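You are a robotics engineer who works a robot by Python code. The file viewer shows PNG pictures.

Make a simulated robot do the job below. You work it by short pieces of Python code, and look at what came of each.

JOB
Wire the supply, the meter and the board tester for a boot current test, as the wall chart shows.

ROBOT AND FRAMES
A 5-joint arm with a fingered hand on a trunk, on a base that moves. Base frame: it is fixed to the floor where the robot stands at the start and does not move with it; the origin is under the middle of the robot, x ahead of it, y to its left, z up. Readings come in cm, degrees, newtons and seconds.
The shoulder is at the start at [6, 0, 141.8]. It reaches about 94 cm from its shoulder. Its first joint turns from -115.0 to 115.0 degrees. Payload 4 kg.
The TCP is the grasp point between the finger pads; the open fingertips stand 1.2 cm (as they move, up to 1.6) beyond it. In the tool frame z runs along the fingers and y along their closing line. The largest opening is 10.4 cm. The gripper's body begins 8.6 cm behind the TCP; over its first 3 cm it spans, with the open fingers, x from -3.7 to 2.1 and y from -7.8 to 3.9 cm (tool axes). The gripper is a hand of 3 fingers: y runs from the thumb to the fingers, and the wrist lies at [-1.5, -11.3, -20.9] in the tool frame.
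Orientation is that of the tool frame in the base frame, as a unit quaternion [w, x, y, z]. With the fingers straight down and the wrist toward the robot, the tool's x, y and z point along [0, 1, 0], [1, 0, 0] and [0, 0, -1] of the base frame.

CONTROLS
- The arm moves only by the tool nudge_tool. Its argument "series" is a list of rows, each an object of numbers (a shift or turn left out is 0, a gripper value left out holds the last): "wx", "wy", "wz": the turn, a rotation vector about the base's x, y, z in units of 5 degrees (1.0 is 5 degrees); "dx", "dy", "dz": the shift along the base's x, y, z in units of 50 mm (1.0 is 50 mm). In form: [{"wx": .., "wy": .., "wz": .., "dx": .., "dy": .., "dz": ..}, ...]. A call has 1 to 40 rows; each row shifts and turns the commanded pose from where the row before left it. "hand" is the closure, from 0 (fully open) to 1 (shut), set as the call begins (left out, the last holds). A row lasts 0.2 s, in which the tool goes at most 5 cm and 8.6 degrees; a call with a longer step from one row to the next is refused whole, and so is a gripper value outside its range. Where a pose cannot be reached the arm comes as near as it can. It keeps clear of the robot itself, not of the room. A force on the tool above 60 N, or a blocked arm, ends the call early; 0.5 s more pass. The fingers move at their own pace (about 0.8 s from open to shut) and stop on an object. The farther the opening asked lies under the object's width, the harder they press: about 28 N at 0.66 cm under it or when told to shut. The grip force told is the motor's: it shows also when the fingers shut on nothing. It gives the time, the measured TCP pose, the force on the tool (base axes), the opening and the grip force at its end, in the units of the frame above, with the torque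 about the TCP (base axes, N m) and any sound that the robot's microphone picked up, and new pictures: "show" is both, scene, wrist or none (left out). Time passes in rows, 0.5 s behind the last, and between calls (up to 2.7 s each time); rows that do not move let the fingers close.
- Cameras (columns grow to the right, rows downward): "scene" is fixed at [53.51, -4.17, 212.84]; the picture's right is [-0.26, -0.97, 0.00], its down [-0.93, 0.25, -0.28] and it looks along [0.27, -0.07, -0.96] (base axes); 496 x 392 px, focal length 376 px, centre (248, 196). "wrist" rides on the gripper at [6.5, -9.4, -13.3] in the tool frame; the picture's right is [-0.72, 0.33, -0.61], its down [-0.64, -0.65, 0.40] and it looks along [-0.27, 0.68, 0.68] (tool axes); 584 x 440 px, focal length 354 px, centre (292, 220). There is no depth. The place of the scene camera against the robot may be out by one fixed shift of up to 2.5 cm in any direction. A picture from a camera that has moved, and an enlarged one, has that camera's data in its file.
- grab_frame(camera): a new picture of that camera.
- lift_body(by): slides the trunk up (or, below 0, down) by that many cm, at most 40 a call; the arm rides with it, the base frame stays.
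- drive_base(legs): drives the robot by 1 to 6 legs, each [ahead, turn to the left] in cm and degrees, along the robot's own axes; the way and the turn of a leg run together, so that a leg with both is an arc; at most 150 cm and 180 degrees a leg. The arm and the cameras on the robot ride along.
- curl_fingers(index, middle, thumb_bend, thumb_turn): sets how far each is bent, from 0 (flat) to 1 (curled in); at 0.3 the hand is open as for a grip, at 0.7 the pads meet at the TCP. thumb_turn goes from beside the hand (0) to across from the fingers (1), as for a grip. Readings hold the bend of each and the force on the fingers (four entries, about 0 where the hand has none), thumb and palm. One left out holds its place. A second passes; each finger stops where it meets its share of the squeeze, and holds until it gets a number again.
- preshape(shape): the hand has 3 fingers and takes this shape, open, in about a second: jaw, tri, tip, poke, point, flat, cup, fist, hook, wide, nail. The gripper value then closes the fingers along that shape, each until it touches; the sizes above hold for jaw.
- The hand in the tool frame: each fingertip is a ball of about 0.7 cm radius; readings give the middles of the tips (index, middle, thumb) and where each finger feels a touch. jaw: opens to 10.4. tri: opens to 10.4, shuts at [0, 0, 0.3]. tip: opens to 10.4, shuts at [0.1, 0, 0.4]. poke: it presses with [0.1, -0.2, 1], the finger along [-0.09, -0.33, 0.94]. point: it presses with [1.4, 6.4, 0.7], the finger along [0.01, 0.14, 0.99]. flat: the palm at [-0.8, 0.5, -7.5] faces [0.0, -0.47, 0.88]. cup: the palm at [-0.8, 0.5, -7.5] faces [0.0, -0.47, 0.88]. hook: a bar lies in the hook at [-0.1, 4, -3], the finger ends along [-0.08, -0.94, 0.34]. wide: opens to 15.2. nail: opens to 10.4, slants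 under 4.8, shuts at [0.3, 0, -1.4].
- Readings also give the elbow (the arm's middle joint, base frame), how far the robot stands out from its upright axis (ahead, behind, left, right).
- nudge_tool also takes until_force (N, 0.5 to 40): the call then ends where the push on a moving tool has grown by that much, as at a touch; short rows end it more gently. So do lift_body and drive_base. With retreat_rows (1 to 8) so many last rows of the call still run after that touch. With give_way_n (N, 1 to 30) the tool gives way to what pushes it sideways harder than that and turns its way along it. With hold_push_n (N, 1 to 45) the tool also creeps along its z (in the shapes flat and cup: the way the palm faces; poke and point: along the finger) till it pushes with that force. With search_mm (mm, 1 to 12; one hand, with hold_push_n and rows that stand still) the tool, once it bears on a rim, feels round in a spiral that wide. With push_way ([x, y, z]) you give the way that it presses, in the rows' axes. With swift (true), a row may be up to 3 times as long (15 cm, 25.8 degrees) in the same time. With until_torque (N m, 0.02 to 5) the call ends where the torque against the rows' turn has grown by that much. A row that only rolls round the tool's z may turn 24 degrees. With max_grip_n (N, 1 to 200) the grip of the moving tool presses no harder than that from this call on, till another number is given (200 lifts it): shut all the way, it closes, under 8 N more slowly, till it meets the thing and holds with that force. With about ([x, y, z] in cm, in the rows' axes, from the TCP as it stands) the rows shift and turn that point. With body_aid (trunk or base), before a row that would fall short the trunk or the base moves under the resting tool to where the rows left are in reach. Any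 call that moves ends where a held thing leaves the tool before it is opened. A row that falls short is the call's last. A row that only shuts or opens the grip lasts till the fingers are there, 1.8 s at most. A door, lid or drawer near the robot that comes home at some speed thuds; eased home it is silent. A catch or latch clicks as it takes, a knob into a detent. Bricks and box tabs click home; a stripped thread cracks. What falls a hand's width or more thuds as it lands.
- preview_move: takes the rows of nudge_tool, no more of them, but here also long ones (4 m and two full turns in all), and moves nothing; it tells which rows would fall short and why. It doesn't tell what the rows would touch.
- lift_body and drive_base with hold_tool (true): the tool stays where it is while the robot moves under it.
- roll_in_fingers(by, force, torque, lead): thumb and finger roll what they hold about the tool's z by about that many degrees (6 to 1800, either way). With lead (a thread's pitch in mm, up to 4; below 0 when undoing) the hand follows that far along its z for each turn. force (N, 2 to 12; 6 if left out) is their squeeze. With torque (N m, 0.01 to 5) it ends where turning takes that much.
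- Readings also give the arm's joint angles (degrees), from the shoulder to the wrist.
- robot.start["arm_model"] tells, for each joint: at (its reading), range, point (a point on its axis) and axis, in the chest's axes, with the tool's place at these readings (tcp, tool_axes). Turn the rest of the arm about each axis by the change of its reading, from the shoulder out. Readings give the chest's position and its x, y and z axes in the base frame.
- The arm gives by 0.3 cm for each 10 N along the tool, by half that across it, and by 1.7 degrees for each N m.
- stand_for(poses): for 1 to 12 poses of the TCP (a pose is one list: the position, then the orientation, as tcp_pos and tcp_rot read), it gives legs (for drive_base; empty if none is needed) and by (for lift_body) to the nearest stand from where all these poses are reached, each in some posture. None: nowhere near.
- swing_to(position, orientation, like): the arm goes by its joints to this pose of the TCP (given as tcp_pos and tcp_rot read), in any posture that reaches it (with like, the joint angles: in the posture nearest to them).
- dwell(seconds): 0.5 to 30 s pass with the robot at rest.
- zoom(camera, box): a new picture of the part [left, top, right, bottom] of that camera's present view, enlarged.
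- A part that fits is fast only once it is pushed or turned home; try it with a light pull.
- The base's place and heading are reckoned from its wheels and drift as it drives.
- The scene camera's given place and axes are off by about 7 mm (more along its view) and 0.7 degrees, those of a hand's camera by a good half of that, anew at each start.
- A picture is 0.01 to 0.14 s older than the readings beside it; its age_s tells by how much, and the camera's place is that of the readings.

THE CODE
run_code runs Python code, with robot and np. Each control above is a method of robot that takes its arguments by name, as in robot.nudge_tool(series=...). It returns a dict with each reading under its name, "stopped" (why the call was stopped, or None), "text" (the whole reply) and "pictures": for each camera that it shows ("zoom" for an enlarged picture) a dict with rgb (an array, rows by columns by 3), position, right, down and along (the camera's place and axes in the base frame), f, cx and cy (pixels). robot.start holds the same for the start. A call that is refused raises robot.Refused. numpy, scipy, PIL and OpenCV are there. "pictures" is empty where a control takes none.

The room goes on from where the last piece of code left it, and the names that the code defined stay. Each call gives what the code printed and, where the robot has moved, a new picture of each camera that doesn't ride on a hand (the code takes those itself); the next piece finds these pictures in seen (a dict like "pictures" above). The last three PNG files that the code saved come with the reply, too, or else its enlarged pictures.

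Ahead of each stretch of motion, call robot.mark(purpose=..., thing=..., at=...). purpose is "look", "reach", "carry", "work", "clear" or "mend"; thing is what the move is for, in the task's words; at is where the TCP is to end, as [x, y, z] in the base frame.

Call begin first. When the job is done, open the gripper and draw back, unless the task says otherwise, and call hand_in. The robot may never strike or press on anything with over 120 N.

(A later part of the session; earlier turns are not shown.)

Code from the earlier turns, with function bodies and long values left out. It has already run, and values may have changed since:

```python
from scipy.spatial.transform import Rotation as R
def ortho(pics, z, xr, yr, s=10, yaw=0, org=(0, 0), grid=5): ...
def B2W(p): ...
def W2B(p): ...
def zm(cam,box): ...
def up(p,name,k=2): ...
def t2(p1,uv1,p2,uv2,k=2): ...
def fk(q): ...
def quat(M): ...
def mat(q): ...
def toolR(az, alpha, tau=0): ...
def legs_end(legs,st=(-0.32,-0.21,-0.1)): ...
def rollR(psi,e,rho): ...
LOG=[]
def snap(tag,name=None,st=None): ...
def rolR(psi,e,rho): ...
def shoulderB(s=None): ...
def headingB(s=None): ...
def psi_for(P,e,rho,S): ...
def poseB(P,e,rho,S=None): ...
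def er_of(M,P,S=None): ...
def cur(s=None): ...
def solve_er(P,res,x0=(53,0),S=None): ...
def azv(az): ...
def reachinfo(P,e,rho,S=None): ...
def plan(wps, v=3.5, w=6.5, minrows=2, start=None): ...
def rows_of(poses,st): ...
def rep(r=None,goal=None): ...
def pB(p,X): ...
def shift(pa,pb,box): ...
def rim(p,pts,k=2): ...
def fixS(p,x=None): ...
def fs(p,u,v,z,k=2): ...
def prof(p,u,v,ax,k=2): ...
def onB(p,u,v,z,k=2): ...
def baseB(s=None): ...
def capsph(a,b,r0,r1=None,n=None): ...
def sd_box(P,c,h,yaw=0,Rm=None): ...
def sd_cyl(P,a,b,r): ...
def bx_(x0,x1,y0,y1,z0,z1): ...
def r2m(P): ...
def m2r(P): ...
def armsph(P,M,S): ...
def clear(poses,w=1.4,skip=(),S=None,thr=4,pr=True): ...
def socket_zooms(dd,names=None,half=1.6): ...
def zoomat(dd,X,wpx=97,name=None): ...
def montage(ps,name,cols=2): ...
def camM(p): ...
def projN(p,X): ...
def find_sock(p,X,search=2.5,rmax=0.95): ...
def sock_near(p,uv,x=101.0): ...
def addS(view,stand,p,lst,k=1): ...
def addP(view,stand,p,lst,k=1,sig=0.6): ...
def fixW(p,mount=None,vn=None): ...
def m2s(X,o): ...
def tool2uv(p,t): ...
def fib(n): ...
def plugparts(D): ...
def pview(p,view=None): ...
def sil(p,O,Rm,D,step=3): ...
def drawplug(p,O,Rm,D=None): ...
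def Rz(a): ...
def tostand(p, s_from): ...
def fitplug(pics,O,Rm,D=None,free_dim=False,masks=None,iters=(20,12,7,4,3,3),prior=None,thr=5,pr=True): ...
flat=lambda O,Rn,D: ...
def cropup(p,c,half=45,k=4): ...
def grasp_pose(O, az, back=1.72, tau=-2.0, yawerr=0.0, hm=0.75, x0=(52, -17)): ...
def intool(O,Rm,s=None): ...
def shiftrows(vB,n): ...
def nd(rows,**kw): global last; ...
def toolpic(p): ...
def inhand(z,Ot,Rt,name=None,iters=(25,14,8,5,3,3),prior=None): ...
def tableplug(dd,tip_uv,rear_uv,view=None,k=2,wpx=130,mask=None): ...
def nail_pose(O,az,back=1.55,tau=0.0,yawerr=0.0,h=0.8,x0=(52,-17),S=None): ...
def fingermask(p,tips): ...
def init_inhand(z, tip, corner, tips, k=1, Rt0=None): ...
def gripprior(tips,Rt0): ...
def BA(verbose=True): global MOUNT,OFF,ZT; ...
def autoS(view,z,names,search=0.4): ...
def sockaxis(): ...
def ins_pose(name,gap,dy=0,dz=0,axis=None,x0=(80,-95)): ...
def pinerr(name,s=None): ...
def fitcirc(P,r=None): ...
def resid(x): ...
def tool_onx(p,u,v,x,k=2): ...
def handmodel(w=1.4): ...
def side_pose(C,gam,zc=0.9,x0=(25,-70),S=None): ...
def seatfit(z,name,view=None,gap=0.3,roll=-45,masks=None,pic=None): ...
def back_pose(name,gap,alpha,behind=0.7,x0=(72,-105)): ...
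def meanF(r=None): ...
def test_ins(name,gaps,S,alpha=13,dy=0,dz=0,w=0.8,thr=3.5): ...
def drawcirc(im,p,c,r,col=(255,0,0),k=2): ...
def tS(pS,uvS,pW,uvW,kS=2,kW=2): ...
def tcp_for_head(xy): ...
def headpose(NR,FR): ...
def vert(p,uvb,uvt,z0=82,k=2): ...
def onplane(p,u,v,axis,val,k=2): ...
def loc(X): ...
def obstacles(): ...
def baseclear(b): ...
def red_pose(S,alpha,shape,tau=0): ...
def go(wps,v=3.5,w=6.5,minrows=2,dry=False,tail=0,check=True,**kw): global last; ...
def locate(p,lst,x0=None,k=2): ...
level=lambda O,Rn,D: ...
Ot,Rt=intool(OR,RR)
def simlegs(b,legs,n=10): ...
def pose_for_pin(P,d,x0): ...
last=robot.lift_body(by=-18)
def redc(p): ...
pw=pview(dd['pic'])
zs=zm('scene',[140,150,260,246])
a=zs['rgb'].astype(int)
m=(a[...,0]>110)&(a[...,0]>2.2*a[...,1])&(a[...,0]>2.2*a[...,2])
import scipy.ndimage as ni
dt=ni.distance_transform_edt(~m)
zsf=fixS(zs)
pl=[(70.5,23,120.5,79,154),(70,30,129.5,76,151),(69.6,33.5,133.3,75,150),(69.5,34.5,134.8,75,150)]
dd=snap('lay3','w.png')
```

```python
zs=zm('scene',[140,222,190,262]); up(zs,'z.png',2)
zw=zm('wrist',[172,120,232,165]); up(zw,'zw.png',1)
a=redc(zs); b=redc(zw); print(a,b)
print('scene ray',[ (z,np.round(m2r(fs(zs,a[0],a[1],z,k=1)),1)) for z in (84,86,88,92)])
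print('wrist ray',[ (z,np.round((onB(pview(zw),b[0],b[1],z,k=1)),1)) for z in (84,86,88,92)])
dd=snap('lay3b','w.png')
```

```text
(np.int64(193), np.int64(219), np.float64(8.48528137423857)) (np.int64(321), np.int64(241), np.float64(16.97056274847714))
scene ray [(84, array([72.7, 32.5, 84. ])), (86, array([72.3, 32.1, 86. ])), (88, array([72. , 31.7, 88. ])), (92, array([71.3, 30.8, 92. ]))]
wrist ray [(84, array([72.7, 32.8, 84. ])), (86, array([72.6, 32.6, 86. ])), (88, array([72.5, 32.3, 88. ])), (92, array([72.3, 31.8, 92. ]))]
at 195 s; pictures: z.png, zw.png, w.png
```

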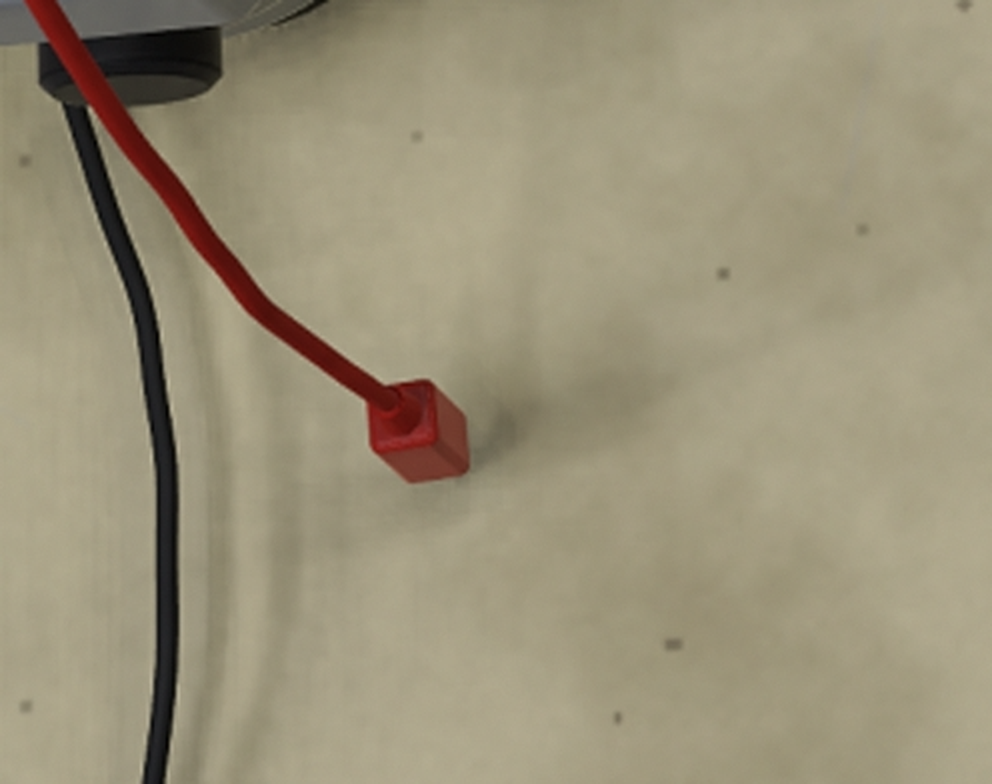

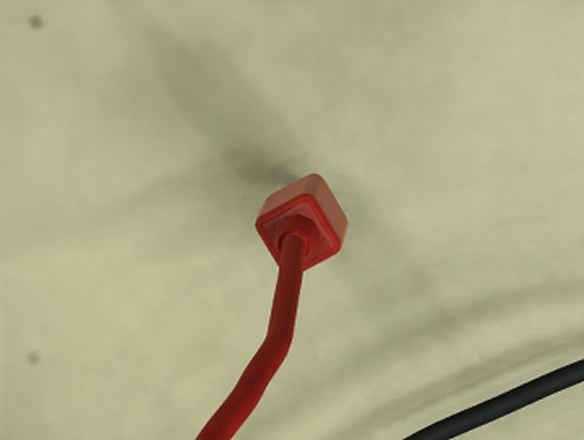

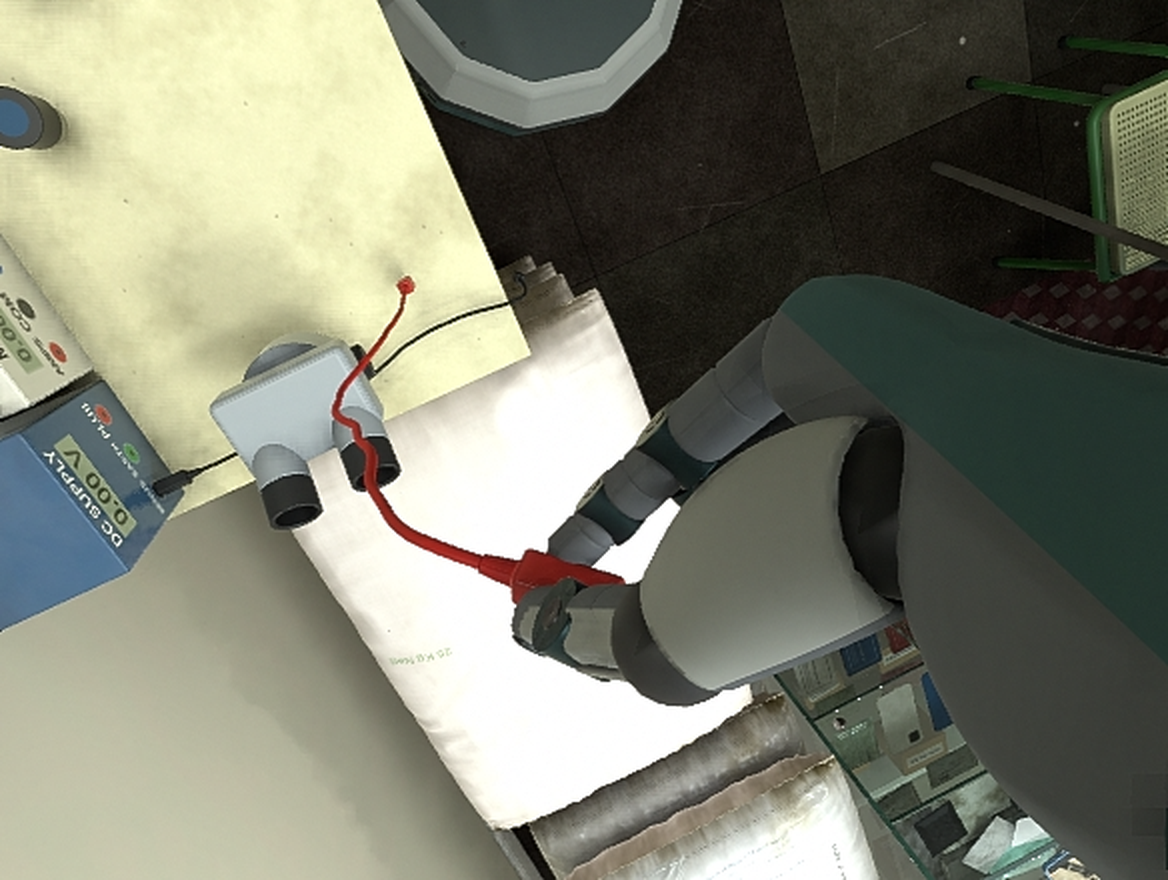

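```python
robot.mark(purpose='carry',thing='red lead',at=list(B2W(np.array([79.5,18,104]))))
go([(70.3,31.5,133.6,75,151),(71.3,27.5,130.5,76,153),(73,22.5,124,77,156),(75.3,19.3,117,79,158),(77.5,18,110,81,159),(79.5,18,104,83,159)],v=1.7,w=4)
dd=snap('lay4','w.png')
zs=zm('scene',[130,165,270,276]); up(zs,'z.png',2)
```

```text
t 201.0 stop None P [ 79.81  18.04 103.83] er [ 82.9 159.3] F [-0.15  0.28  0.5 ] T [-0.01 -0.01  0.  ] w 0.52 g 7.1 q [-7.0, 27.9, 0.0, 126.8, 0.0, 18.1, -159.4] Sz 129.09
   err [ 0.31  0.04 -0.17] [-0.05 -0.1   0.15]
    finger forces: [6.9, 0.0, 0.0, 0.1, 6.9, 0.0] | touch: [[0.15, 0.56, 0.42], -, [0.02, -0.72, 0.25]] | joints allow a turn about the tool's z of: [0.0, 0.0]
at 201 s; pictures: scene, w.png, z.png
```

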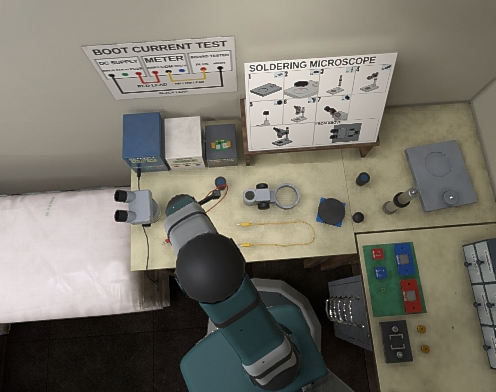

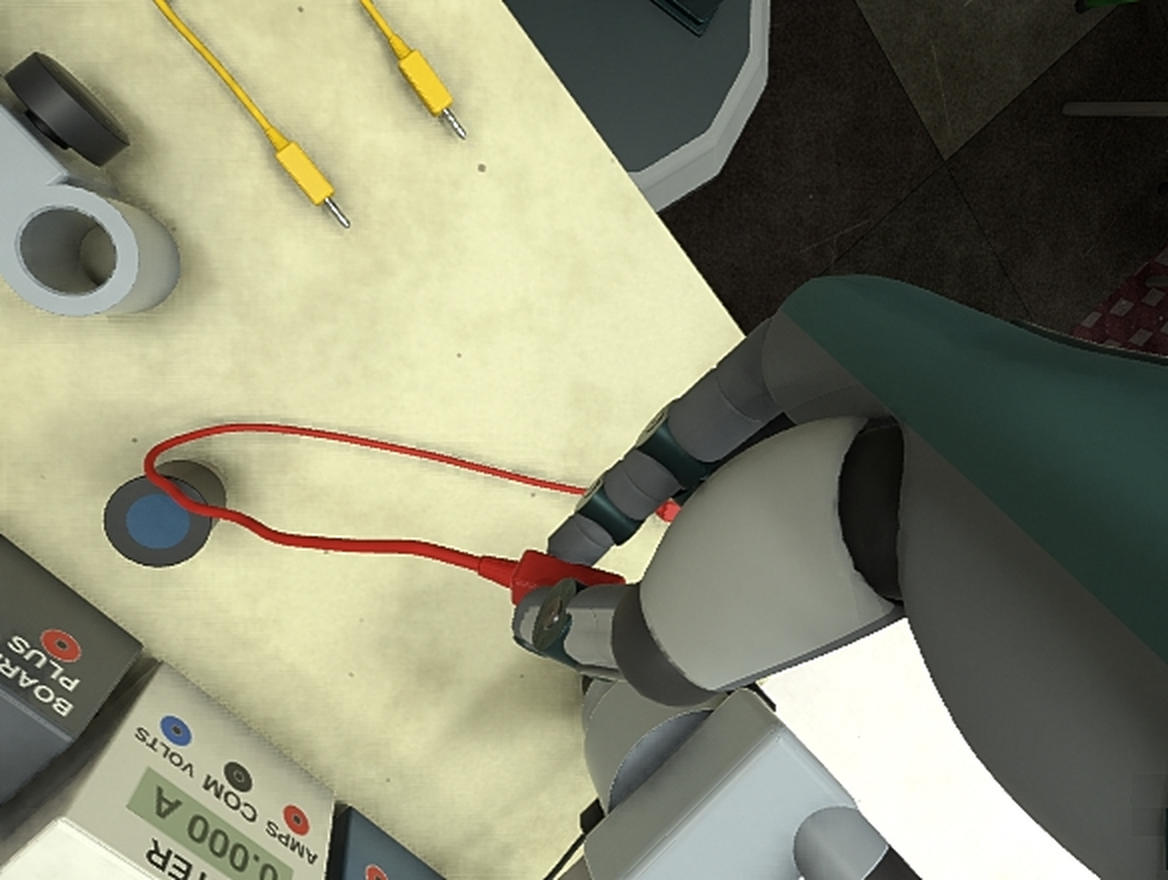

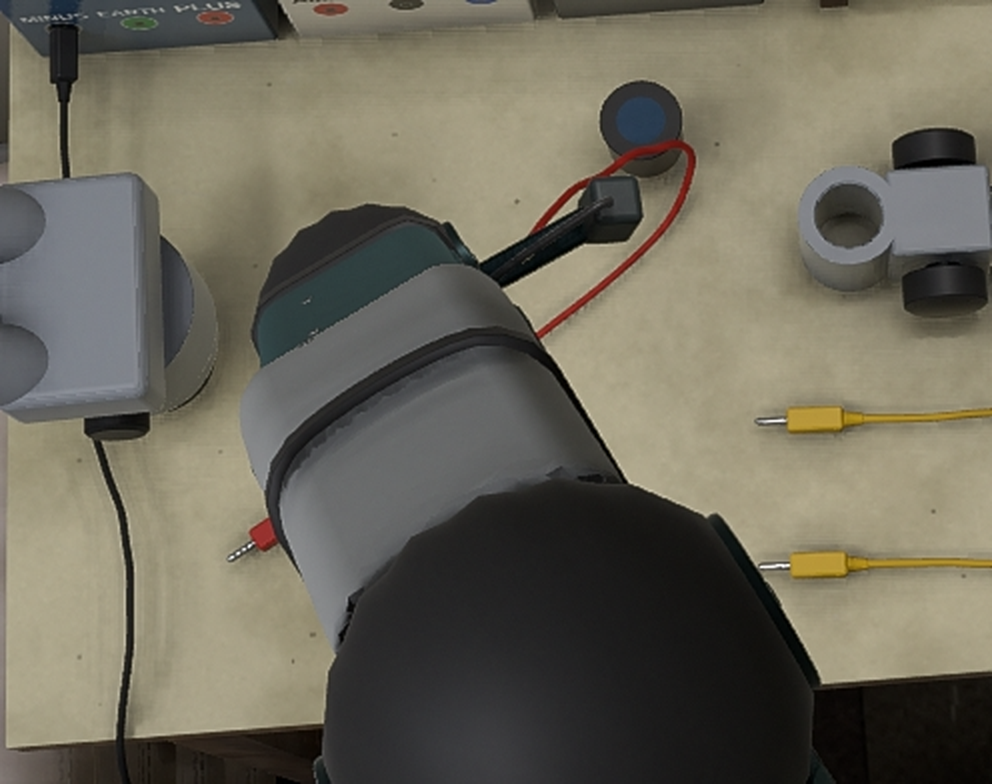

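```python
pw=pview(dd['pic']); zsf=fixS(zs)
a=zs['rgb'].astype(int); m=(a[...,0]>100)&(a[...,0]>2.2*a[...,1])&(a[...,0]>2.2*a[...,2])
dt=ni.distance_transform_edt(~m)
for uv in [(585,492),(450,460),(340,438),(260,428),(200,436),(160,450),(150,465),(165,487),(200,508),(240,522),(280,539),(410,546)]:
    best=[]
    for z in np.arange(82,104,0.25):
        X=onB(pw,uv[0],uv[1],z); u,v=pB(zsf,r2m(X))
        if 0<=u<495 and 0<=v<391: best.append((dt[int(v),int(u)],z,X))
    ok=[b for b in best if b[0]<0.5]
    print(uv,'table',np.round(onB(pw,uv[0],uv[1],82.25),1),[np.round(b[2],1).tolist() for b in ok[::max(1,len(ok)//3)]])
print('eye',onB(pw,158,520,87.8), 'F tip (scene)',m2r(fs(zs,228,560,82.6)), m2r(fs(zs,268,533,82.6)))
```

```text
(585, 492) table [78.  24.9 82.2] []
(450, 460) table [82.3 18.3 82.2] []
(340, 438) table [85.6 13.6 82.2] []
(260, 428) table [88.1 10.7 82.2] []
(200, 436) table [90.4  9.1 82.2] []
(160, 450) table [92.2  8.4 82.2] []
(150, 465) table [93.   8.7 82.2] [[88.1, 9.2, 95.0], [87.9, 9.3, 95.8], [87.6, 9.3, 96.5], [87.3, 9.3, 97.2]]
(165, 487) table [93.4  9.9 82.2] [[86.3, 10.1, 100.2], [85.8, 10.1, 101.5], [85.3, 10.1, 102.8]]
(200, 508) table [93.  11.7 82.2] []
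(240, 522) table [92.2 13.5 82.2] []
(280, 539) table [91.5 15.5 82.2] []
(410, 546) table [87.1 20.4 82.2] []
eye [92.41 10.78 87.8 ] F tip (scene) [72.85 31.92 82.6 ] [74.   29.93 82.6 ]
at 201 s; pictures: none, as the robot has not moved
```

```python
zg=zm('wrist',[215,215,360,350])
def Rpin(p,y=np.array([0,1.,0])):
    p=p/np.linalg.norm(p); y=y-p*(p@y); y/=np.linalg.norm(y); return np.c_[p,y,np.cross(p,y)]
print('Rt old',np.round(Rt,2),Ot)
Rt0=Rpin(np.array([-1,0,0.0])); Ot0=np.array([-1.5,-0.1,0.35])
try:
    OtG,RtG,im=inhand(zg,Ot0,Rt0,name='z.png',iters=(25,14,8,5,3,3),prior=gripprior(last['fingertips'],Rt0))
    print(OtG,RtG[:,0])
except Exception as ex: print('ERR',ex)
for e in (90,100,110):
    for r in (150,160):
        G=np.array([70.8,23.3,83.4]); M=poseB(G,e,r); d=M@RtG[:,0]
        print(e,r,'pin az %.0f el %.0f'%(np.degrees(np.arctan2(d[1],d[0])),np.degrees(np.arcsin(d[2]))),'y el %.0f'%np.degrees(np.arcsin(M[2,1])), 'tips z',[round(float((G+M@np.array(t))[2]),2) for t in last['fingertips']])
        clear([(G,M)],w=2.0)
```

```text
Rt old [[-0.71  0.15 -0.69]
 [ 0.2   0.98  0.  ]
 [ 0.68 -0.14 -0.72]] [-0.37  0.4   1.96]
fit n 62 med 0.32 inl 0.89 sd [0.02 0.04 0.06 1.37 1.6  0.83]
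in hand O [-1.57  0.34  0.3 ] axis [-0.93  0.26 -0.27] alpha -15.6 yaw 15.2 roll 1.9 tip [-3.03  0.76 -0.12]
[-1.57  0.34  0.3 ] [-0.93  0.26 -0.27]
90 150 pin az 124 el 3 y el -37 tips z [82.38, 88.27, 83.94]
clear {'table': (-0.7, 'index', 0)} n 1
90 160 pin az 133 el 3 y el -37 tips z [82.38, 88.27, 83.94]
clear {'table': (-0.7, 'index', 0)} n 1
100 150 pin az 123 el 2 y el -28 tips z [82.48, 88.63, 83.76]
clear {'table': (-0.5, 'index', 0)} n 1
100 160 pin az 133 el 4 y el -28 tips z [82.48, 88.7, 83.75]
clear {'table': (-0.5, 'index', 0)} n 1
110 150 pin az 123 el 0 y el -19 tips z [82.6, 88.84, 83.57]
clear {'table': (-0.3, 'index', 0)} n 1
110 160 pin az 132 el 4 y el -18 tips z [82.61, 88.96, 83.54]
clear {'table': (-0.2, 'index', 0)} n 1
at 201 s; pictures: z.png
```

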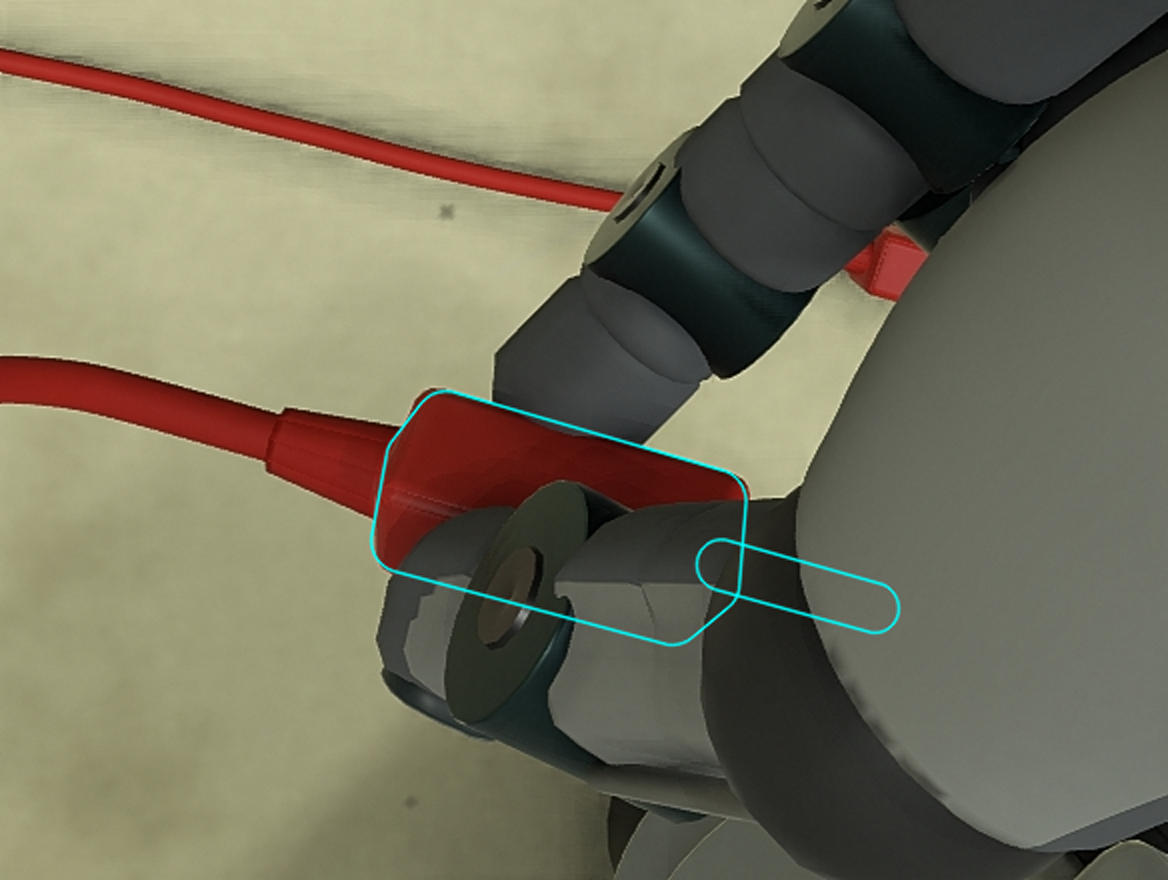

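```python
robot.mark(purpose='carry',thing='red lead',at=list(B2W(np.array([70.9,23.0,84.1]))))
wp=[(75.5,16.3,98,88,148),(72,18.5,91,96,138),(71.0,22.2,86.2,103,134),(70.9,23.0,84.1,105,133)]
clear(plan(wp,v=1.7,w=5)[0],w=1.4)
go(wp,v=1.7,w=5)
dd=snap('lay5','w.png')
zs=zm('scene',[130,165,270,276]); up(zs,'z.png',2)
```

```text
clear {'table': (0.4, 'index', 16)} n 17
t 204.8 stop None P [70.8  22.83 84.11] er [104.9 132.7] F [-0.42 -0.49 -0.1 ] T [-0.03 -0.02 -0.01] w 0.52 g 7.0 q [-21.4, 62.9, 0.0, 105.3, 0.0, 26.7, -132.7] Sz 129.09
   err [-0.1  -0.17  0.01] [-0.09 -0.24 -0.27]
    finger forces: [6.9, 0.1, 0.0, 0.1, 6.8, 0.0] | touch: [[0.15, 0.51, 0.41], -, [0.0, -0.67, 0.25]] | joints allow a turn about the tool's z of: [0.0, 0.0]
at 205 s; pictures: scene, w.png, z.png
```

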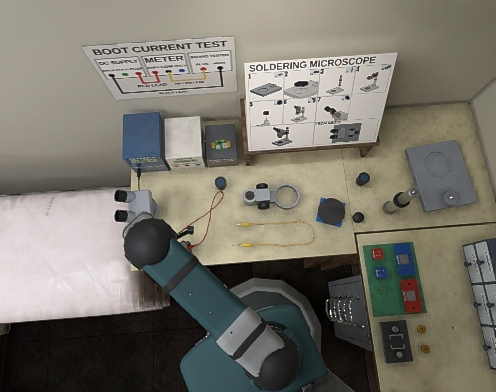

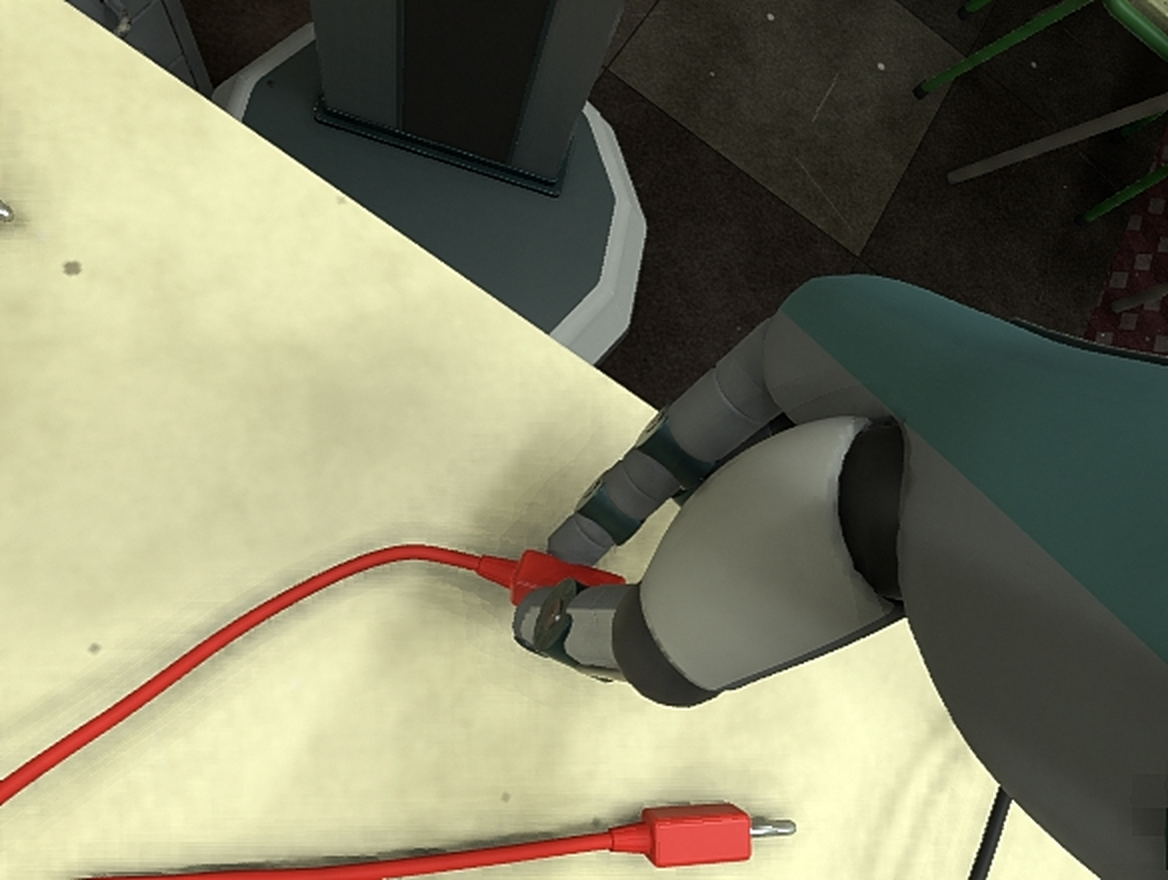

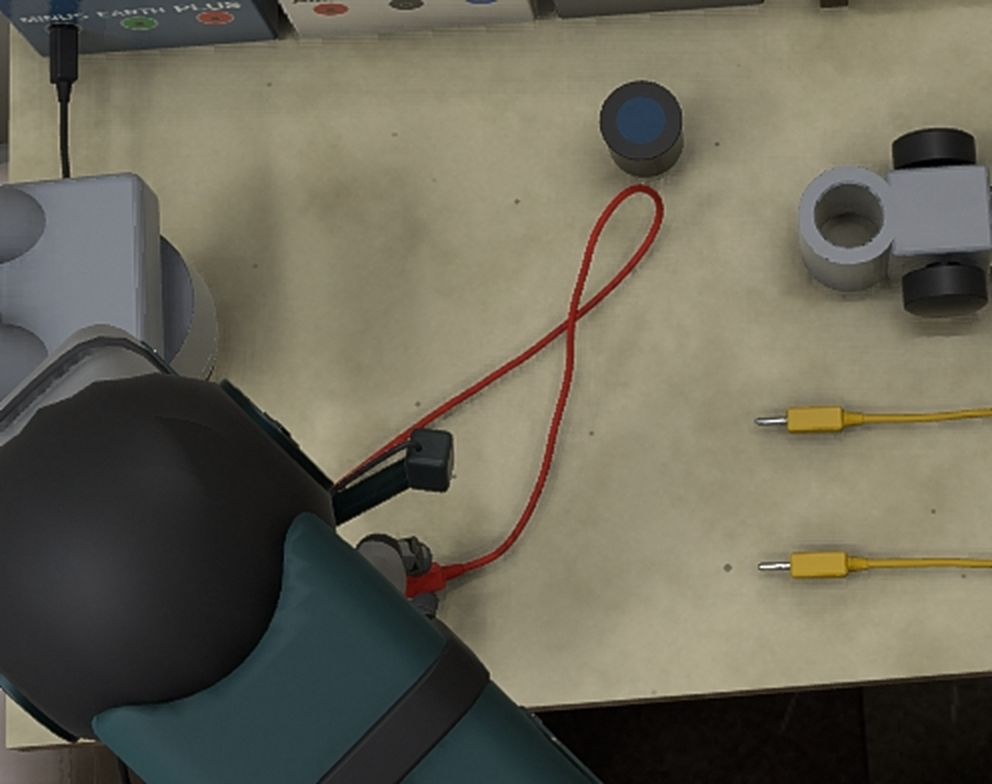

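```python
robot.mark(purpose='carry',thing='red lead',at=list(B2W(np.array([72.8,19.6,83.85]))))
wp=[(72.8,19.6,83.85,111,131)]
clear(plan(wp,v=1.0,w=3)[0],w=2.2)
go(wp,v=1.0,w=3)
dd=snap('lay6','w.png')
zs=zm('scene',[130,165,270,276]); up(zs,'z.png',2)
```

```text
clear {'table': (0.1, 'index', 3)} n 6
t 207.0 stop None P [72.77 19.65 84.  ] er [111.1 130.9] F [-0.6  -0.62 -0.1 ] T [-0.01 -0.01  0.01] w 0.52 g 7.6 q [-15.9, 65.7, 0.0, 99.4, 0.0, 36.1, -130.8] Sz 129.09
   err [-0.03  0.05  0.15] [-0.13  0.06  0.06]
    finger forces: [6.9, 0.0, 0.0, 0.0, 6.9, 0.0] | touch: [[0.17, 0.46, 0.41], -, [-0.05, -0.66, 0.33]] | joints allow a turn about the tool's z of: [0.0, 0.0]
at 207 s; pictures: scene, w.png, z.png
```

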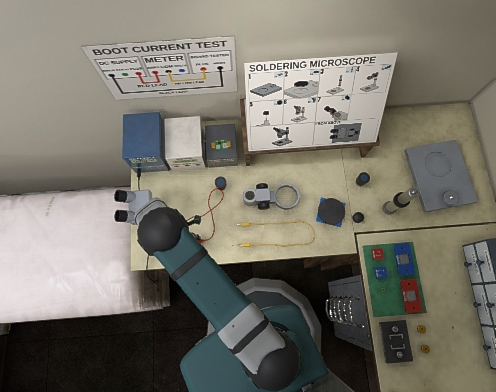

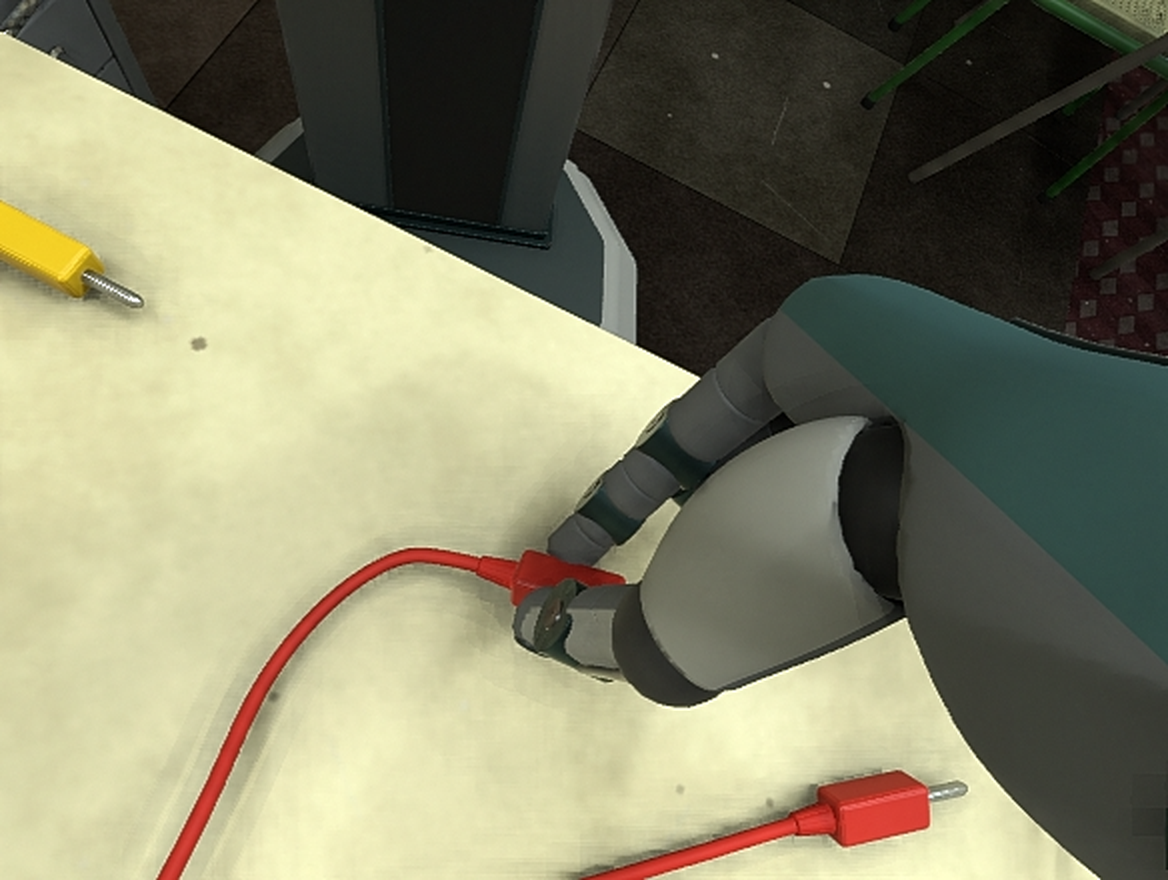

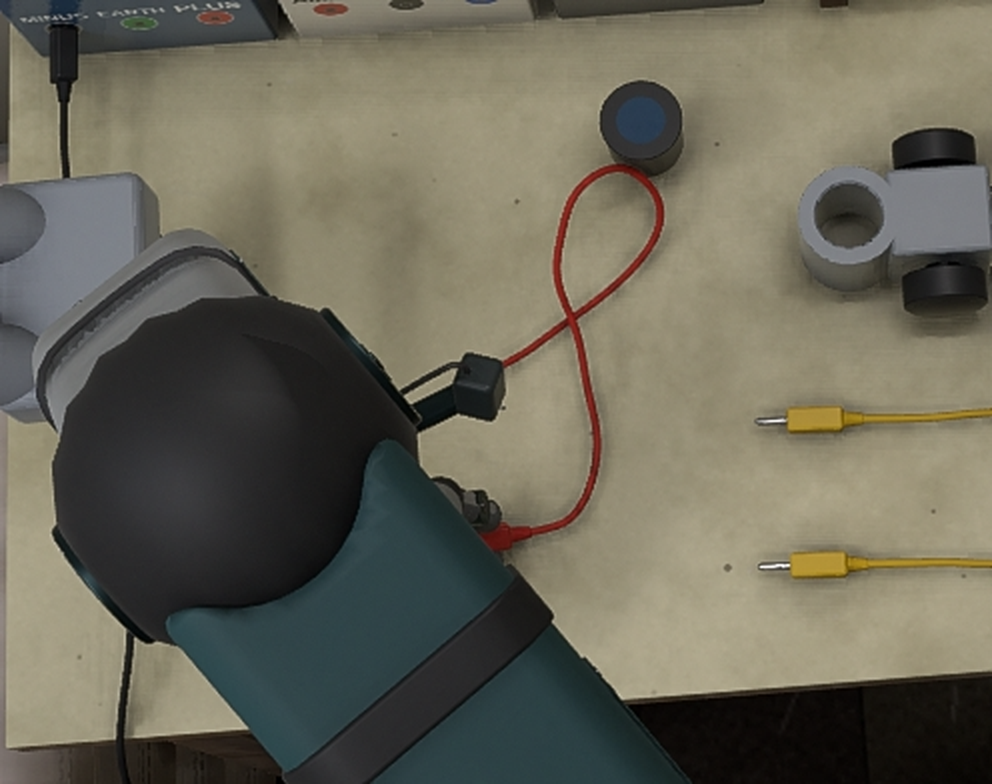

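```python
# trace the untouched yellow lead = rest shape
zy=zm('scene',[228,205,324,281]); zyf=fixS(zy)
a=zy['rgb'].astype(int); m=(a[...,0]>130)&(a[...,0]-a[...,2]>85)&(a[...,1]-a[...,2]>60)
vv,uu=np.nonzero(m)
pts=np.array([fs(zy,u,v,82.25,k=1) for u,v in zip(uu,vv)])[:,:2]
def trace(pts,p0,d0,step=0.8,n=90,r=0.55):
    out=[np.array(p0,float)]; d=np.array(d0,float)
    for i in range(n):
        q=out[-1]+d*step; mm=np.linalg.norm(pts-q,axis=1)<r
        if mm.sum()<2: break
        c=pts[mm].mean(0); nn=np.array([-d[1],d[0]]); q=q+nn*((c-q)@nn)
        d=(q-out[-1]); d/=np.linalg.norm(d); out.append(out[-1]+d*step)
    return np.array(out)
Y=trace(pts,(78.7,4.8),(0,-1))
print(len(Y),np.round(Y[::2],1).tolist())
up(zy,'z.png',2)
```

```text
70 [[78.7, 4.8], [78.7, 3.2], [78.5, 1.6], [78.4, 0.0], [78.3, -1.6], [78.3, -3.2], [78.3, -4.8], [78.2, -6.4], [78.1, -8.0], [78.1, -9.6], [78.1, -11.2], [78.1, -12.8], [78.2, -14.4], [78.3, -16.0], [77.7, -17.4], [76.8, -18.8], [75.5, -19.7], [73.9, -20.1], [72.3, -20.0], [71.0, -19.2], [70.3, -17.8], [70.1, -16.2], [70.2, -14.6], [70.3, -13.0], [70.2, -11.4], [70.1, -9.8], [70.2, -8.2], [70.6, -6.7], [70.8, -5.1], [70.9, -3.5], [71.1, -1.9], [71.2, -0.3], [71.3, 1.3], [71.4, 2.9], [71.5, 4.5]]
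at 207 s; pictures: z.png
```

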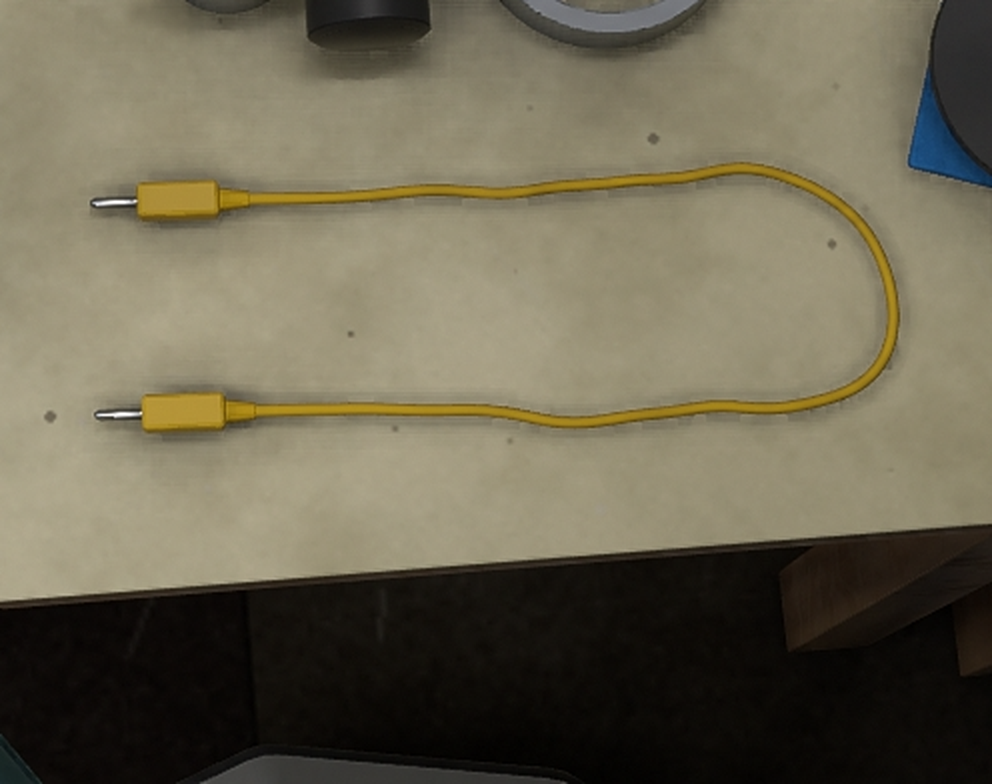

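```python
import time
from scipy.interpolate import PchipInterpolator
from PIL import Image, ImageDraw
import cv2
def skew(v):
    S=np.zeros(v.shape[:-1]+(3,3)); S[...,0,1]=-v[...,2];S[...,0,2]=v[...,1];S[...,1,0]=v[...,2];S[...,1,2]=-v[...,0];S[...,2,0]=-v[...,1];S[...,2,1]=v[...,0]; return S
class Rod:
    def __init__(s,EI=315,p=30,mu=0.8,f=1.0,phi=0,N=19,lp=6.7,L=58.8):
        s.EI,s.p,s.mu,s.N=EI,p,mu,N; l=(L-2*lp)/N; s.l=np.r_[lp,[l]*N,lp]; s.k=EI/l; s.nb=N+2
        sj=np.cumsum(s.l)[:-1]; turn=np.diff(np.clip((np.r_[sj-l/2,sj[-1]+l/2]-(L/2-6))/12,0,1))*np.pi*f
        ax=np.array([0,np.sin(np.radians(phi)),np.cos(np.radians(phi))])
        s.rest=R.from_rotvec(turn[:,None]*ax).as_matrix()
        P=[]
        for b,sg in ((0,1),(N+1,-1)):
            X=lambda d: d if sg>0 else lp-d
            P.append((b,(X(0.2),0,0),0.2,0)); P.append((b,(X(2.8),0,0),0,p+1.0)); P.append((b,(X(5.5),0,0),0.2,0))
            for d in (1.75,4.25):
                for u in (-.45,.45):
                    for v in (-.45,.45): P.append((b,(X(d),u,v),0.15,0))
        for j in range(N+1): P.append((j,(s.l[j],0,0),0.2,l))
        s.b=np.array([q[0] for q in P]); s.off=np.array([q[1] for q in P],float); s.rad=np.array([q[2] for q in P]); s.w=np.array([q[3] for q in P],float)
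        s.lt=(np.arange(s.nb)[None]<s.b[:,None]); s.eq=(np.arange(s.nb)[None]==s.b[:,None])
        s.hold={}; s.cyl=[]; s.edge=65.2
    def copy(s):
        import copy; return copy.deepcopy(s)
    def nodes(s): return np.r_[[s.r0],s.r0+np.cumsum(s.Rs[:,:,0]*s.l[:,None],0)]
    def pts(s):
        nd_=s.nodes(); a=np.einsum('pij,pj->pi',s.Rs[s.b],s.off); return nd_[s.b]+a,a
    def solve(s,it=25,c=0.03):
        x0,_=s.pts(); nb=s.nb; n=3+3*nb
        for k in range(it):
            x,a=s.pts(); A=s.lt[:,:,None]*(s.Rs[:,:,0]*s.l[:,None])[None]+s.eq[:,:,None]*a[:,None,:]
            J=np.concatenate([np.tile(np.eye(3),(len(x),1,1)),(-skew(A)).transpose(0,2,1,3).reshape(len(x),3,3*nb)],2)
            d=x-x0; f=-c*d; f[:,2]-=s.w; K=np.tile(np.eye(3)*c,(len(x),1,1))
            pen=82.05+s.rad-x[:,2]; on=(x[:,0]>s.edge)&(pen<1.0); eps=0.03; kc=150.
            sq=np.sqrt(pen**2+eps**2); Nn=on*kc*((pen+sq)/2)**2/ (sq+1e-9); Kn=on*kc*(1+pen/sq)/2
            Nn=np.where(pen<-0.3,0,Nn); f[:,2]+=Nn; K[:,2,2]+=Kn
            s.Nf=np.minimum(Nn,60) if not hasattr(s,'Nf') else 0.6*s.Nf+0.4*np.minimum(Nn,60)
            kf=s.mu*s.Nf/np.sqrt((d[:,:2]**2).sum(1)+0.004**2); f[:,:2]-=kf[:,None]*d[:,:2]; K[:,0,0]+=kf; K[:,1,1]+=kf
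            for (cx,cy,cr,ct) in s.cyl:
                v=x[:,:2]-[cx,cy]; r=np.linalg.norm(v,axis=1); pr=cr+s.rad-r; pz=ct+s.rad-x[:,2]; ins=(pr>0)&(pz>0)
                for i in np.nonzero(ins)[0]:
                    nn=np.r_[v[i]/r[i],0] if pr[i]<pz[i] else np.array([0,0,1.]); f[i]+=40*min(pr[i],pz[i])*nn; K[i]+=40*np.outer(nn,nn)
            for b,(Pg,Rg) in s.hold.items():
                ii=np.nonzero((s.b==b)&(s.rad==0.15))[0]; o=s.off[ii]-[3.0 if b==0 else s.l[-1]-3.0,0,0]
                f[ii]+=3000*(Pg+o@Rg.T-x[ii]); K[ii]+=3000*np.eye(3)
            g=np.einsum('pin,pi->n',J,f); H=np.einsum('pin,pim->nm',J,K@J,optimize=True)
            th=R.from_matrix(s.rest.transpose(0,2,1)@s.Rs[:-1].transpose(0,2,1)@s.Rs[1:]).as_rotvec(); m=s.k*np.einsum('jik,jk->ji',s.Rs[1:],th)
            gg=g[3:].reshape(nb,3); gg[:-1]+=m; gg[1:]-=m
            fa=np.einsum('pji,pk->jik',A,np.clip(f,-200,200)); G=np.trace(fa,axis1=1,axis2=2)[:,None,None]*np.eye(3)-(fa+fa.transpose(0,2,1))/2
            ev,U=np.linalg.eigh(G); G=np.einsum('jik,jk,jlk->jil',U,np.maximum(ev,0),U)
            for j in range(nb):
                q=slice(3+3*j,6+3*j); H[q,q]+=G[j]+np.eye(3)*(s.k*((j>0)+(j<nb-1))+1.0)
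                if j<nb-1: q2=slice(6+3*j,9+3*j); H[q,q2]-=s.k*np.eye(3); H[q2,q]-=s.k*np.eye(3)
            dx=np.linalg.solve(H,g); mv=np.einsum('pin,n->pi',J,dx)
            sc=min(1,0.15/np.abs(dx[3:]).max())
            gap=np.maximum(-pen,0); bad=on&(-mv[:,2]>gap+0.15)
            if bad.any(): sc=min(sc,((gap[bad]+0.15)/-mv[bad,2]).min())
            s.r0=s.r0+sc*dx[:3]; s.Rs=R.from_rotvec(sc*dx[3:].reshape(nb,3)).as_matrix()@s.Rs
            if k>4 and np.abs(mv).max()<0.004: break
    def plug(s,b):
        nd_=s.nodes(); d=-s.Rs[0][:,0] if b==0 else s.Rs[-1][:,0]; tip=nd_[0] if b==0 else nd_[-1]
        return np.round(tip-3*d,1),round(float(np.degrees(np.arctan2(d[1],d[0])))),round(float(np.degrees(np.arcsin(d[2]))))
SS=np.array([40.13,-0.1,129.09])
CG=OtG-1.4*RtG[:,0]; RG=RtG@np.diag([-1,1,-1])   # chain axis runs from the pin to the cable
def heldpose(wp): 
    P=np.array(wp[:3],float); M=poseB(P,wp[3],wp[4],SS); return P+M@CG, M@RG
def path(w,step=0.9):
    w=np.array(w,float); d=np.r_[0,np.cumsum(np.maximum(np.linalg.norm(np.diff(w[:,:3],axis=0),axis=1),np.abs(np.diff(w[:,3:],axis=0)).max(1)/5))]
    return PchipInterpolator(d,w)(np.linspace(0,d[-1],int(d[-1]/step)+2))[1:]
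def runpath(rod,w,b=0,hp=heldpose,it=14):
    for q in path(w): rod.hold[b]=hp(q); rod.solve(it)
    rod.solve(30)
HIST=[[(89.7,28.5,140,72,145),(87.6,29.8,137.0,74,146),(87.2,28.6,134.9,74,147),(87.0,26.0,133.3,75,148),(86.8,21.7,129.4,76,150),(85.8,16.2,123.5,78,153)],
 [(81,14,122.3,79,155),(75,14,117,80,156),(70.5,16.5,109,82,157)],
 [(70.5,23,120.5,79,154),(70,30,129.5,76,151),(69.6,33.5,133.3,75,150),(69.5,34.5,134.9,75,150)],
 [(70.3,31.5,133.6,75,151),(71.3,27.5,130.5,76,153),(73,22.5,124,77,156),(75.3,19.3,117,79,158),(77.5,18,110,81,159),(79.8,18,103.9,83,159)],
 [(75.5,16.3,98,88,148),(72,18.5,91,96,138),(71.0,22.2,86.2,103,134),(70.8,22.9,84.1,105,133)],
 [(72.8,19.6,84.0,111,131)]]
def hang(rod,wp):
    Pg,Rg=heldpose(wp); rod.hold={0:(Pg,Rg)}; rod.r0=Pg-3*Rg[:,0]
    ax=np.cross(Rg[:,0],[0,0,-1.]); an=np.arccos(-Rg[2,0]); ax/=np.linalg.norm(ax)
    rod.Rs=np.array([R.from_rotvec(ax*an*min(1,j/2)).as_matrix()@Rg for j in range(rod.nb)])
    e=rod.edge; rod.edge=1e3
    for _ in range(6): rod.solve(30,c=0.01)
    rod.edge=e
def overlay(tag,rods,cols=((0,255,255),(0,0,255),(0,160,0),(255,0,255))):
    d=[l for l in LOG if l['tag']==tag][-1]; p=pview(d['pic']); im=np.ascontiguousarray(d['pic']['rgb']).copy()
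    for r,c in zip(rods,cols):
        uv=np.array([pB(p,X) for X in r.nodes()]); cv2.polylines(im,[np.round(np.clip(uv,-3000,3000)*8).astype(np.int32)],False,c,1,cv2.LINE_AA,3)
    return im
t0=time.time(); rs=[]
for phi in (0,90,180,270):
    r=Rod(phi=phi); hang(r,(89.68,28.47,140,71.9,144.9)); rs.append(r); print(phi,r.plug(1))
print(time.time()-t0)
Image.fromarray(cv2.resize(overlay('red_low2',rs),None,fx=2,fy=2,interpolation=cv2.INTER_CUBIC)).save('o.png')
```

```text
0 (array([91.9, 24. , 90.6]), 146, -89)
90 (array([92. , 23.6, 90.6]), -124, -89)
180 (array([92.5, 23.6, 90.6]), -33, -89)
270 (array([92.4, 24.1, 90.6]), 57, -89)
0.2968742847442627
at 207 s; pictures: o.png
```

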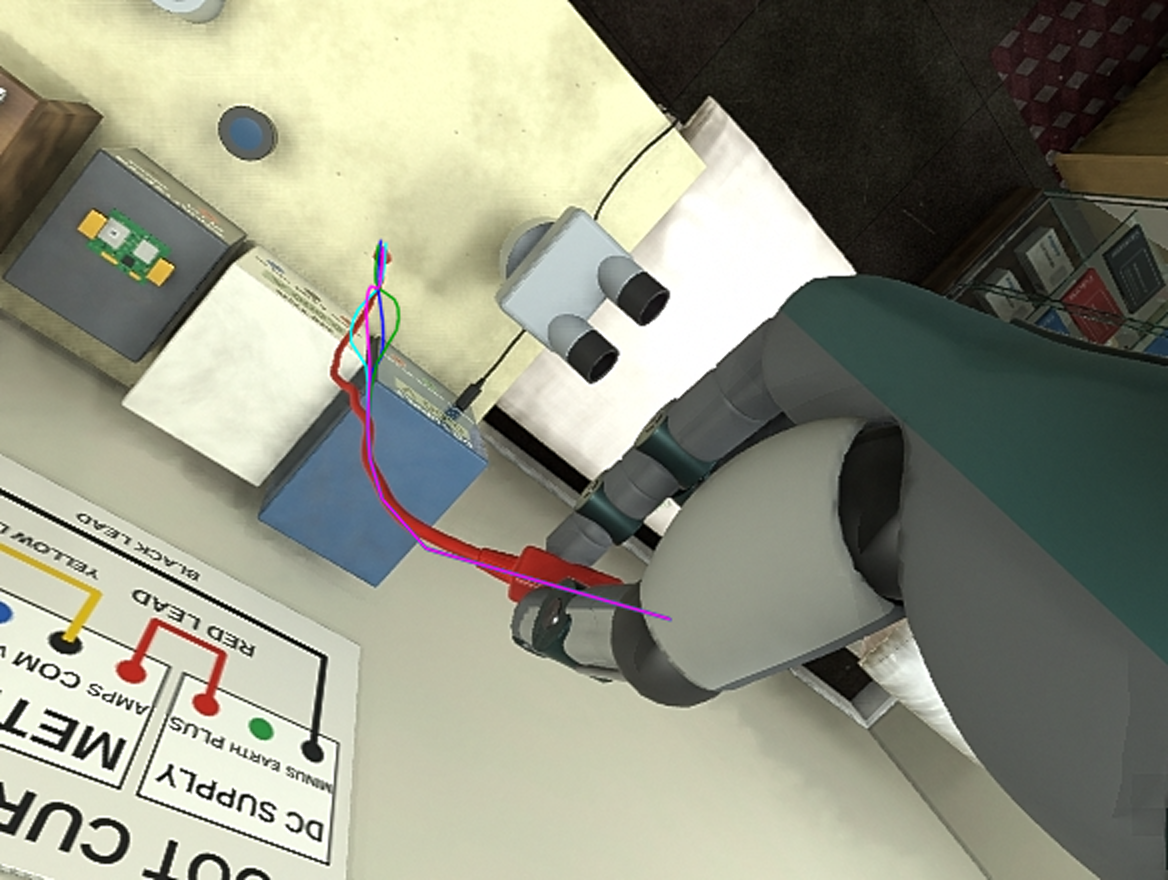

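```python
TAGS=['lay1b','lay2','lay3b','lay4','lay5','lay6']
zs6=zs
def redpts(tag):
    d=[l for l in LOG if l['tag']==tag][-1]; a=d['pic']['rgb'].astype(int); m=(a[...,0]>110)&(a[...,0]>2.0*a[...,1])&(a[...,0]>2.0*a[...,2])
    lab,n=ni.label(ni.binary_dilation(m,iterations=2)); 
    return pview(d['pic']),m
OBSP={'red_low2':[(382,257),(360,315),(335,370),(355,400),(365,455),(400,515)],
'lay1b':[(490,467),(452,440),(390,407),(340,400),(240,410),(185,442),(215,452),(280,470),(380,525)],
'lay2':[(245,735),(258,665),(280,550),(295,430),(265,340),(220,308),(190,330),(235,410),(300,485),(390,530)],
'lay3b':[(405,286),(370,350),(337,405),(365,445),(375,495)],
'lay4':[(585,492),(450,460),(340,438),(260,428),(160,450),(165,487),(240,522),(280,539),(410,546)]}
def S2(uvs): return np.array([m2r(fs(zs6,u,v,82.4))[:2] for u,v in uvs])
PL5=S2([(228,560),(340,485),(450,405),(572,320),(640,255),(660,205),(640,186),(605,220),(580,290),(565,390),(540,490),(505,548)])
PL6=S2([(228,560),(505,362),(572,320),(640,258),(660,210),(620,167),(575,200),(557,270),(585,360),(597,450),(575,518)])
def pdist(Q,pl):
    a=pl[:-1][None]; d=(pl[1:]-pl[:-1])[None]; t=np.clip(((Q[:,None]-a)*d).sum(2)/((d*d).sum(2)+1e-9),0,1)
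    return np.linalg.norm(Q[:,None]-a-t[...,None]*d,axis=2).min(1)
PV={t:pview([l for l in LOG if l['tag']==t][-1]['pic']) for t in OBSP}
def sc_w(r,tag):
    uv=np.array([pB(PV[tag],X) for X in r.nodes()]); return np.sqrt((pdist(np.array(OBSP[tag])/2,uv)**2).mean())/9
def replay(keep=False,**kw):
    r=Rod(**kw); r.cyl=[(92.4,10.8,2.0,87.8),(83.5,35.4,4.5,96)]; hang(r,(89.68,28.47,140,71.9,144.9)); sc=[sc_w(r,'red_low2')]; out=[]; lastw=None
    for tag,w in zip(TAGS,HIST):
        runpath(r,([lastw] if lastw else [])+w); lastw=w[-1]; out.append(r.copy())
        sc.append(sc_w(r,tag) if tag in OBSP else np.sqrt((pdist(PL5 if tag=='lay5' else PL6,r.nodes()[:,:2])**2).mean()))
    return np.round(sc,1),out
t0=time.time()
for kw in (dict(EI=315,p=30,mu=0.8),dict(EI=600,p=30,mu=0.8),dict(EI=450,p=15,mu=0.8),dict(EI=600,p=30,mu=0.4)):
    sc,out=replay(**kw); print(kw,sc,[o.plug(1) for o in out[:4]],round(time.time()-t0))
    if kw['EI']==600 and kw['mu']==0.8: o2=out
montage([overlay(t,[o]) for t,o in zip(TAGS,o2)],'o.png',cols=3)
```

```text
{'EI': 315, 'p': 30, 'mu': 0.8} [0.7 4.  2.4 1.  3.6 1.7 2.4] [(array([89. , 21.8, 82.6]), 75, -2), (array([90. , 21.3, 82.6]), 60, 1), (array([73.8, 31.1, 85.6]), -39, -89), (array([74.7, 27.9, 82.6]), 92, 1)] 3
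{'EI': 600, 'p': 30, 'mu': 0.8} [0.9 2.8 1.7 1.1 3.1 3.6 4.5] [(array([89.6, 19.8, 83. ]), 89, -18), (array([89.1, 19.5, 82.6]), 48, 2), (array([74. , 30.5, 86.2]), -151, -89), (array([75.4, 25.9, 82.6]), 110, 1)] 6
{'EI': 450, 'p': 15, 'mu': 0.8} [0.8 3.2 2.2 1.1 3.3 1.6 2.4] [(array([89.4, 20.1, 82.9]), 86, -14), (array([88.9, 19.7, 82.6]), 40, 2), (array([73.7, 30.5, 86.2]), -126, -89), (array([75. , 26.2, 82.6]), 107, 2)] 9
{'EI': 600, 'p': 30, 'mu': 0.4} [0.9 2.8 1.8 1.1 3.2 3.6 4.5] [(array([89.6, 19.8, 83. ]), 88, -18), (array([89.1, 19.5, 82.6]), 37, 2), (array([73.9, 30.5, 86.2]), -154, -89), (array([75.3, 25.9, 82.6]), 107, 1)] 12
at 207 s; pictures: o.png
```

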